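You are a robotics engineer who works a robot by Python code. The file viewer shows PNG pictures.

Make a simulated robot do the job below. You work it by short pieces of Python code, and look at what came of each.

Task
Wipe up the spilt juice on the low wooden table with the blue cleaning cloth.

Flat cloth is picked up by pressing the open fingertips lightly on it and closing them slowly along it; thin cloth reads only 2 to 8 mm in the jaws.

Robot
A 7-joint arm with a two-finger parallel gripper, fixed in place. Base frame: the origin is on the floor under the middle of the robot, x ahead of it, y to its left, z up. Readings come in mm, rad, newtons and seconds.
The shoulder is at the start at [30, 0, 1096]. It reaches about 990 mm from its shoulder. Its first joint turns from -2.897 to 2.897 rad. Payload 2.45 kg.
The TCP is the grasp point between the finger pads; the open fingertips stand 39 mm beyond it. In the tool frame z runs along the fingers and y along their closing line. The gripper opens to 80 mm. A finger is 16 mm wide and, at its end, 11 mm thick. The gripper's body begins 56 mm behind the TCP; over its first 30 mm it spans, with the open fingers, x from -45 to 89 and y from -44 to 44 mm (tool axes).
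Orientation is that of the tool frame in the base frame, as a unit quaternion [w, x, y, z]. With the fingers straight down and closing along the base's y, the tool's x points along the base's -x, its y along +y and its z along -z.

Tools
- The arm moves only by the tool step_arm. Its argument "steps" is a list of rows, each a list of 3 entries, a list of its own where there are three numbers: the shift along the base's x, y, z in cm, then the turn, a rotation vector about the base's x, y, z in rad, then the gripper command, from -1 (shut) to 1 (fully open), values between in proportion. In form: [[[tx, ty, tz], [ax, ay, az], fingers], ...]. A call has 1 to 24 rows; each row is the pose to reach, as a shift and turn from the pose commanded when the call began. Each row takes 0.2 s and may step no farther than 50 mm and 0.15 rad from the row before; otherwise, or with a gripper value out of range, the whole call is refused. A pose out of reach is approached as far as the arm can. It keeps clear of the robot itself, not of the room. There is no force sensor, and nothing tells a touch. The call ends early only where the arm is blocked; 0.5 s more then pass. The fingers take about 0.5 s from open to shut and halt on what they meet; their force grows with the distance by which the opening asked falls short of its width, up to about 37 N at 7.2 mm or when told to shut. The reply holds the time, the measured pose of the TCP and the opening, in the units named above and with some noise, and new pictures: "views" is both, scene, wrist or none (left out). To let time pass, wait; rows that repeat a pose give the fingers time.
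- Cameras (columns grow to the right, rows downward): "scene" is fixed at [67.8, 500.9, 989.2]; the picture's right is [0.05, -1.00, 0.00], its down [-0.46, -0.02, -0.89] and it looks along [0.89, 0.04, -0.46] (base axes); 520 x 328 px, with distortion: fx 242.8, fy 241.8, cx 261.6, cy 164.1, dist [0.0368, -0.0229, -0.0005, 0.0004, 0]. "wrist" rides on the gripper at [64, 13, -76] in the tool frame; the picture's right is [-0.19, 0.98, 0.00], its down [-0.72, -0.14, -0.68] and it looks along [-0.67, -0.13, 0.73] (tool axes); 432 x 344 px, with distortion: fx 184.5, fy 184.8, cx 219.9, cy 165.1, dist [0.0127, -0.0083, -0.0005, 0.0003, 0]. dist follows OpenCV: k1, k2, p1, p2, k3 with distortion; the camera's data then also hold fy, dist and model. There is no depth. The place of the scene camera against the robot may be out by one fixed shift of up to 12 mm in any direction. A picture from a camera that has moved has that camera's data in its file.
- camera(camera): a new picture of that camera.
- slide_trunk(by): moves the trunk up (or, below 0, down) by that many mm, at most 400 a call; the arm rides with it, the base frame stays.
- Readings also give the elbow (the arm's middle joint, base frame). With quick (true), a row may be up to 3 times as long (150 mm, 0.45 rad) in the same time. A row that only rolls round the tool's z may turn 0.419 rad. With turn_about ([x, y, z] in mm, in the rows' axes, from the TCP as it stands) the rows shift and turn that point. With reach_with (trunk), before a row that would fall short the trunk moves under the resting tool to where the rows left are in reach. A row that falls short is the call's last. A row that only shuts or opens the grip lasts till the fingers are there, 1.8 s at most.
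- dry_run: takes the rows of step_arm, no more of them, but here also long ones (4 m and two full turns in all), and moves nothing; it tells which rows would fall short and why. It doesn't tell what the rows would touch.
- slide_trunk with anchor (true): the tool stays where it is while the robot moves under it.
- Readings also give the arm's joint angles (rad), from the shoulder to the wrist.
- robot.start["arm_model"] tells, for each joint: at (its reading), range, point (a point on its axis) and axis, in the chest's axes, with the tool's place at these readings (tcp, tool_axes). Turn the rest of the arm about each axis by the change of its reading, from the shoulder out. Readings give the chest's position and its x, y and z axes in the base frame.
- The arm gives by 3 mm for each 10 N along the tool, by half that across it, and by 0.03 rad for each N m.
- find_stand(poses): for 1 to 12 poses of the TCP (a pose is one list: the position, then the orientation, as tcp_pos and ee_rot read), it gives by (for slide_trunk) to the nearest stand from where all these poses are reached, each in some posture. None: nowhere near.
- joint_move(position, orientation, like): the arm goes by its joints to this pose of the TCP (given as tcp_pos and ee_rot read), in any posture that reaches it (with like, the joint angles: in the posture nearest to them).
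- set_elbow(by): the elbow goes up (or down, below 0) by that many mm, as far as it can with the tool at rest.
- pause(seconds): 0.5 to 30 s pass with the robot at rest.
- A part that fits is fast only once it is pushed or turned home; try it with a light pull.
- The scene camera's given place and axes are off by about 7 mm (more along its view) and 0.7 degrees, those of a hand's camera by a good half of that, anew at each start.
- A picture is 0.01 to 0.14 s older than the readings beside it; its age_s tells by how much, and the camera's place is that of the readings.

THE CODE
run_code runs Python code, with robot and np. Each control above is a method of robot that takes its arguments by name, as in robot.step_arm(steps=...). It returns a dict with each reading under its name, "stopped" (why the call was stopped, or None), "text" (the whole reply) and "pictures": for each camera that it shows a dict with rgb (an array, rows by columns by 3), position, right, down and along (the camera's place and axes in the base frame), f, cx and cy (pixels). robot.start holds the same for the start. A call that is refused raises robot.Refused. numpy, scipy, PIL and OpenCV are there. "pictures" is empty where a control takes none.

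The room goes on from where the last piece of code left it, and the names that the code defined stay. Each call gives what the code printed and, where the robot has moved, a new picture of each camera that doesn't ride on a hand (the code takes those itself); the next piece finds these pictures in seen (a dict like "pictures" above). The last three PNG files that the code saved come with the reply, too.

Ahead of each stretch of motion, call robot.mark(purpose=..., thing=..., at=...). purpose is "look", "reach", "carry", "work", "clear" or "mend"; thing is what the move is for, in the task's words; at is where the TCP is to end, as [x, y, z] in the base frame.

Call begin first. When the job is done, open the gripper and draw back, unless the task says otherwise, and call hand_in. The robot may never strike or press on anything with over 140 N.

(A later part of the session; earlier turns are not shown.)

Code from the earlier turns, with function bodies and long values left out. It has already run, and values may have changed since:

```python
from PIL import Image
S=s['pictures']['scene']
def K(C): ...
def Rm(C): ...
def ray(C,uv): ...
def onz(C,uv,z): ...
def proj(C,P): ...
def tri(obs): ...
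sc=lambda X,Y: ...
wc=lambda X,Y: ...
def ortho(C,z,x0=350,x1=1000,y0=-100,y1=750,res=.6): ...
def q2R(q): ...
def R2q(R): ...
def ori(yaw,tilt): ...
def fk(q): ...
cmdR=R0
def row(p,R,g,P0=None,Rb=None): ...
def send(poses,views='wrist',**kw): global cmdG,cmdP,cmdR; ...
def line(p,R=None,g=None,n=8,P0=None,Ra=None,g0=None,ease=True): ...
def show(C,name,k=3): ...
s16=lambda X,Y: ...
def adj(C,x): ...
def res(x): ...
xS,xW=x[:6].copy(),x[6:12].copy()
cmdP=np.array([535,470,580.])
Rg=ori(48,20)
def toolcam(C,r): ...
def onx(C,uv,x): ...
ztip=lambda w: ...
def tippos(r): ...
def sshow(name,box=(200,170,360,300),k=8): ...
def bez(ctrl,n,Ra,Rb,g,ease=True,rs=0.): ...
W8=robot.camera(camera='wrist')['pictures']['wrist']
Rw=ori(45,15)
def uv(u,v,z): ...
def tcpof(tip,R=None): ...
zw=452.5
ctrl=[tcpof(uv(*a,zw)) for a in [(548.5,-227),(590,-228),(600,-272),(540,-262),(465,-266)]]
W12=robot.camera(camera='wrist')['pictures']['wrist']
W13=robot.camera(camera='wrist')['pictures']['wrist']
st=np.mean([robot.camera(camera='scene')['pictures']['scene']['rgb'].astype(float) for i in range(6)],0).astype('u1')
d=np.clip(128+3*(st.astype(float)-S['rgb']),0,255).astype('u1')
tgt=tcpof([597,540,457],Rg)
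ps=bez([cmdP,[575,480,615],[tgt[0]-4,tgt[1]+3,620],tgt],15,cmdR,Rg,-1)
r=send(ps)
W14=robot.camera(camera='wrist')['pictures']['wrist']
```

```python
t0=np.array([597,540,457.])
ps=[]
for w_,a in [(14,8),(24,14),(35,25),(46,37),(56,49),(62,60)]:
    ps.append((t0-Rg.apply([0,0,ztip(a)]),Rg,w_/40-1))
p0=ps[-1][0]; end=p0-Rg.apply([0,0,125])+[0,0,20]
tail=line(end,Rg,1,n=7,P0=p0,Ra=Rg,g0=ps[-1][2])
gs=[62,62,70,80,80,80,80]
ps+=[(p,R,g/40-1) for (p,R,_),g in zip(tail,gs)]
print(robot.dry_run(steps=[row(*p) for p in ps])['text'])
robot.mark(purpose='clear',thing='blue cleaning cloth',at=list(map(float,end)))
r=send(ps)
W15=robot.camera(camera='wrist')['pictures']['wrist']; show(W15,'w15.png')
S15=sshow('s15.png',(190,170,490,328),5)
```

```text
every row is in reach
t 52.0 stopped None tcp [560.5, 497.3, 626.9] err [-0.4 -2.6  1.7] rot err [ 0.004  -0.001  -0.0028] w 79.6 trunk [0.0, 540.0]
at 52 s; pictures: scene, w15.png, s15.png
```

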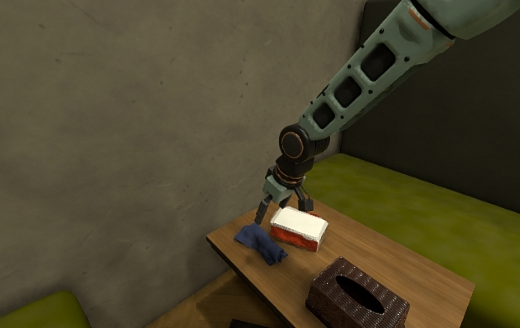

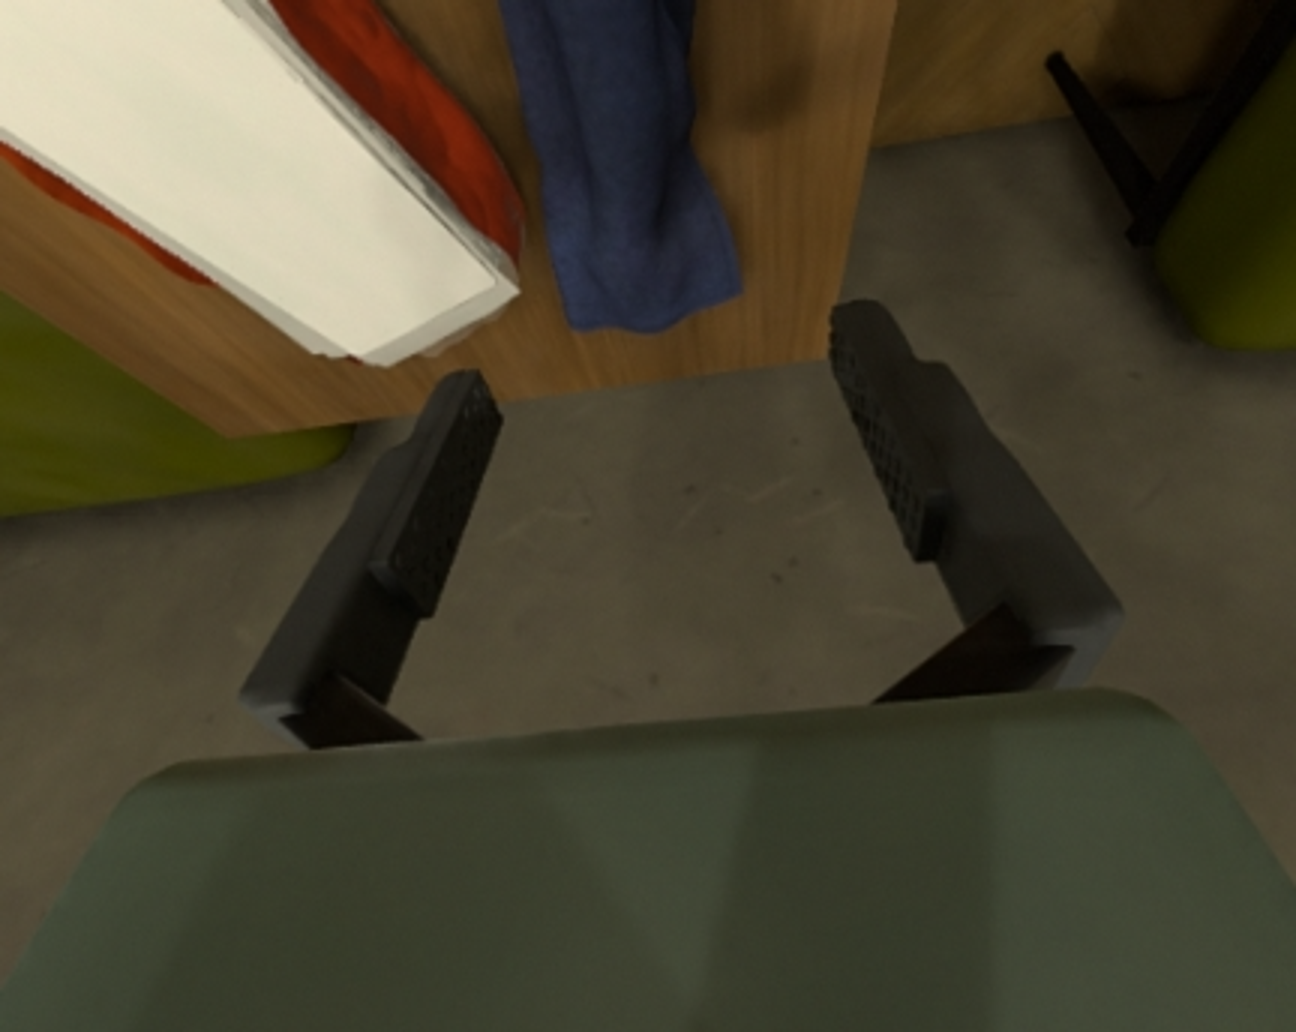

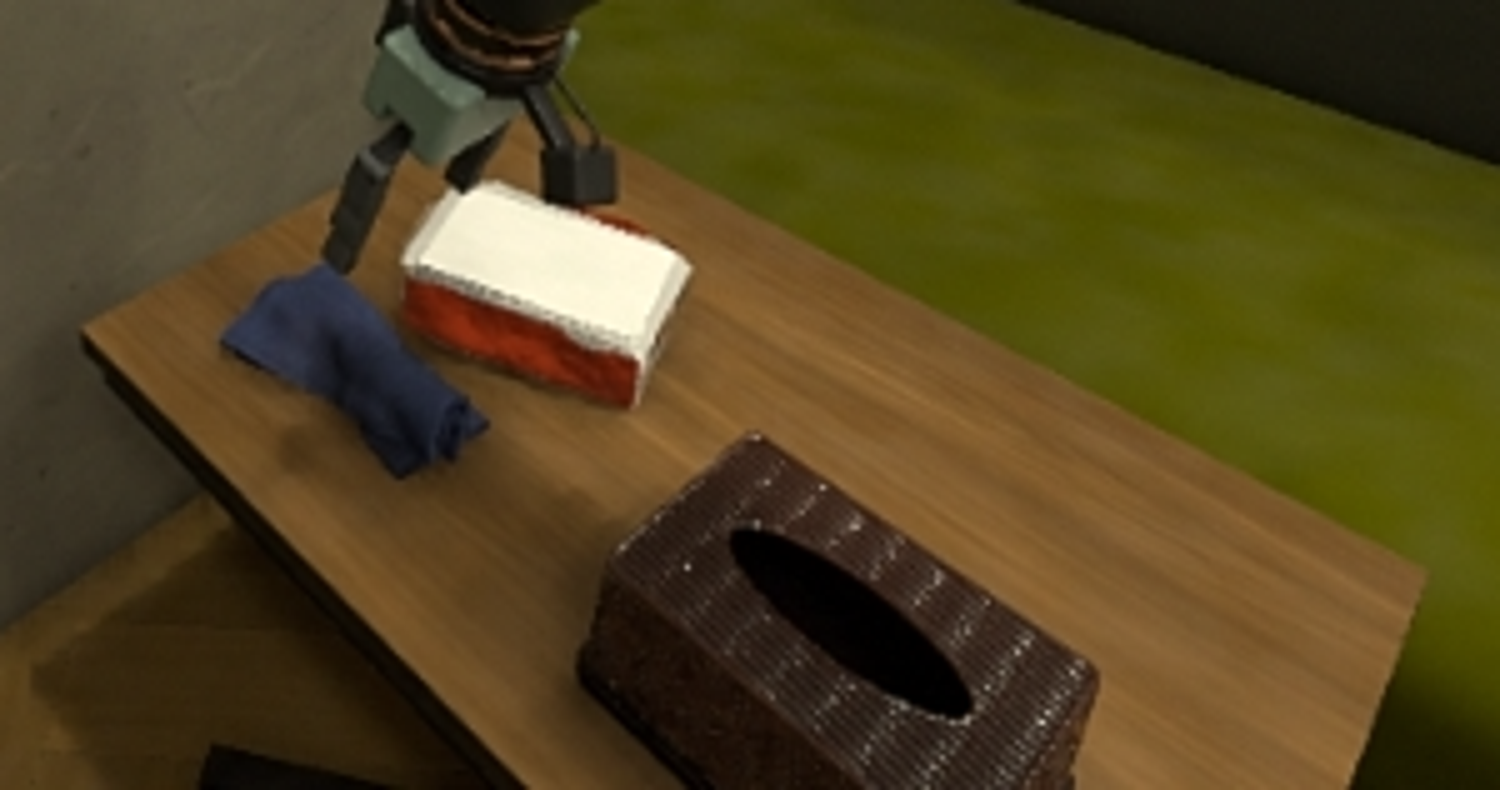

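```python
P=onz(W15,wc(768,95),441.5); print(P, onz(adj(S15,xS),sc(300,447),441.5))
ims=[ortho(C,441.5,470,680,470,680,.5) for C in (W8,W14,W15)]
Image.fromarray(np.hstack(ims)).save('cmp.png')
st=np.mean([robot.camera(camera='scene')['pictures']['scene']['rgb'].astype(float) for i in range(8)],0)
Image.fromarray(np.clip((st-30)*2,0,255).astype('u1')).crop((340,230,450,310)).resize((1320,960),Image.BICUBIC).save('spot.png')
```

```text
[554.95818968 561.61857429 441.5       ] [552.26170496 560.69828545 441.5       ]
at 52 s; pictures: cmp.png, spot.png
```

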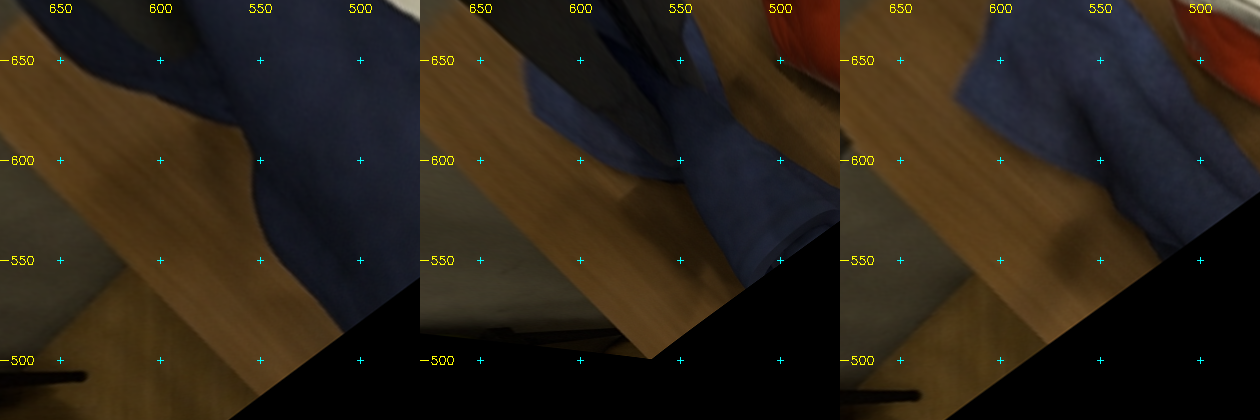

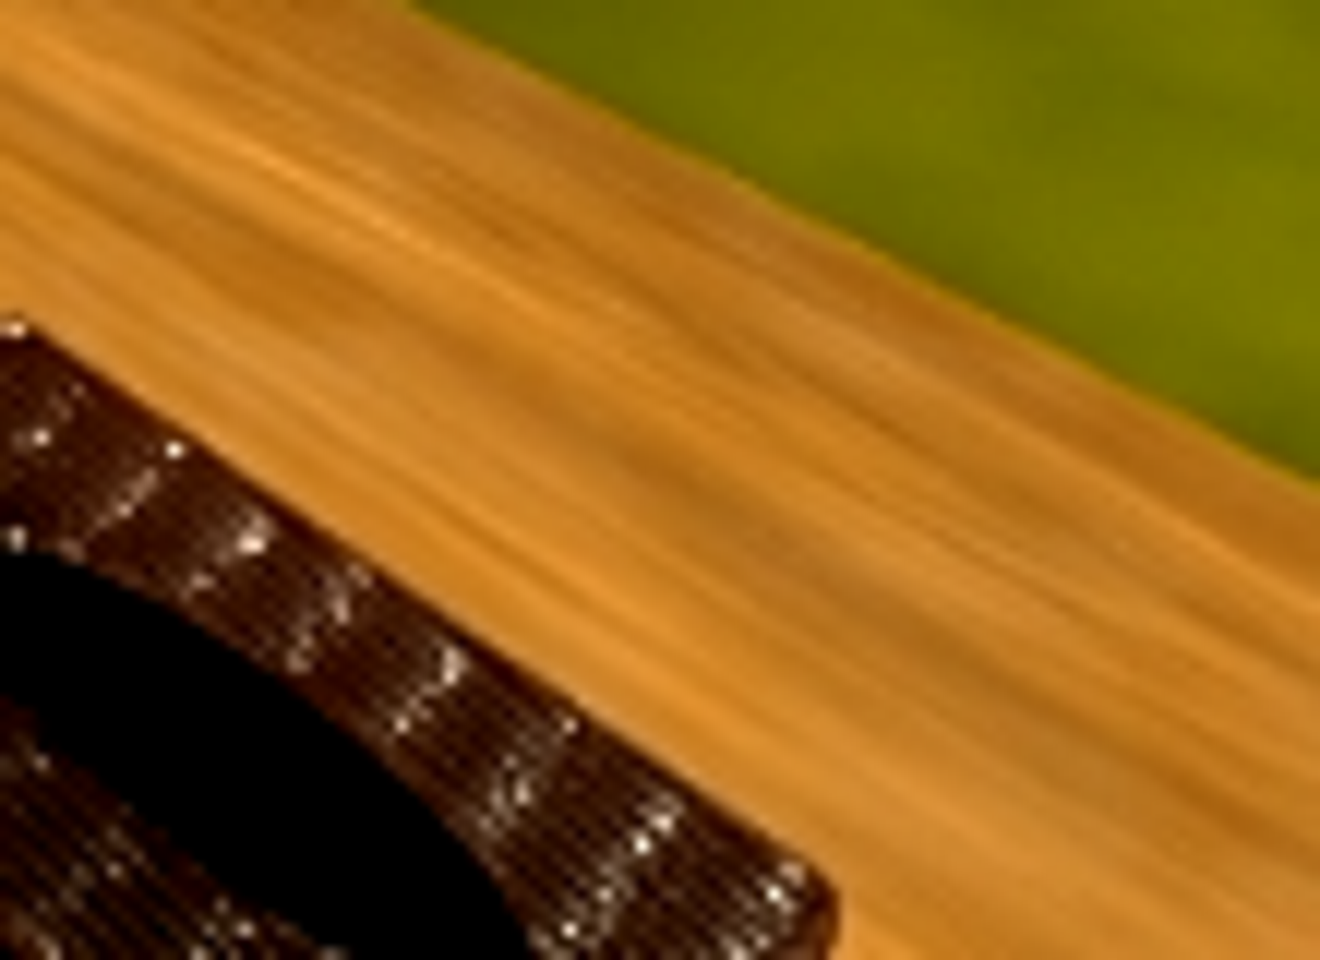

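Request:
hand_in()

```text
Handed in.
```

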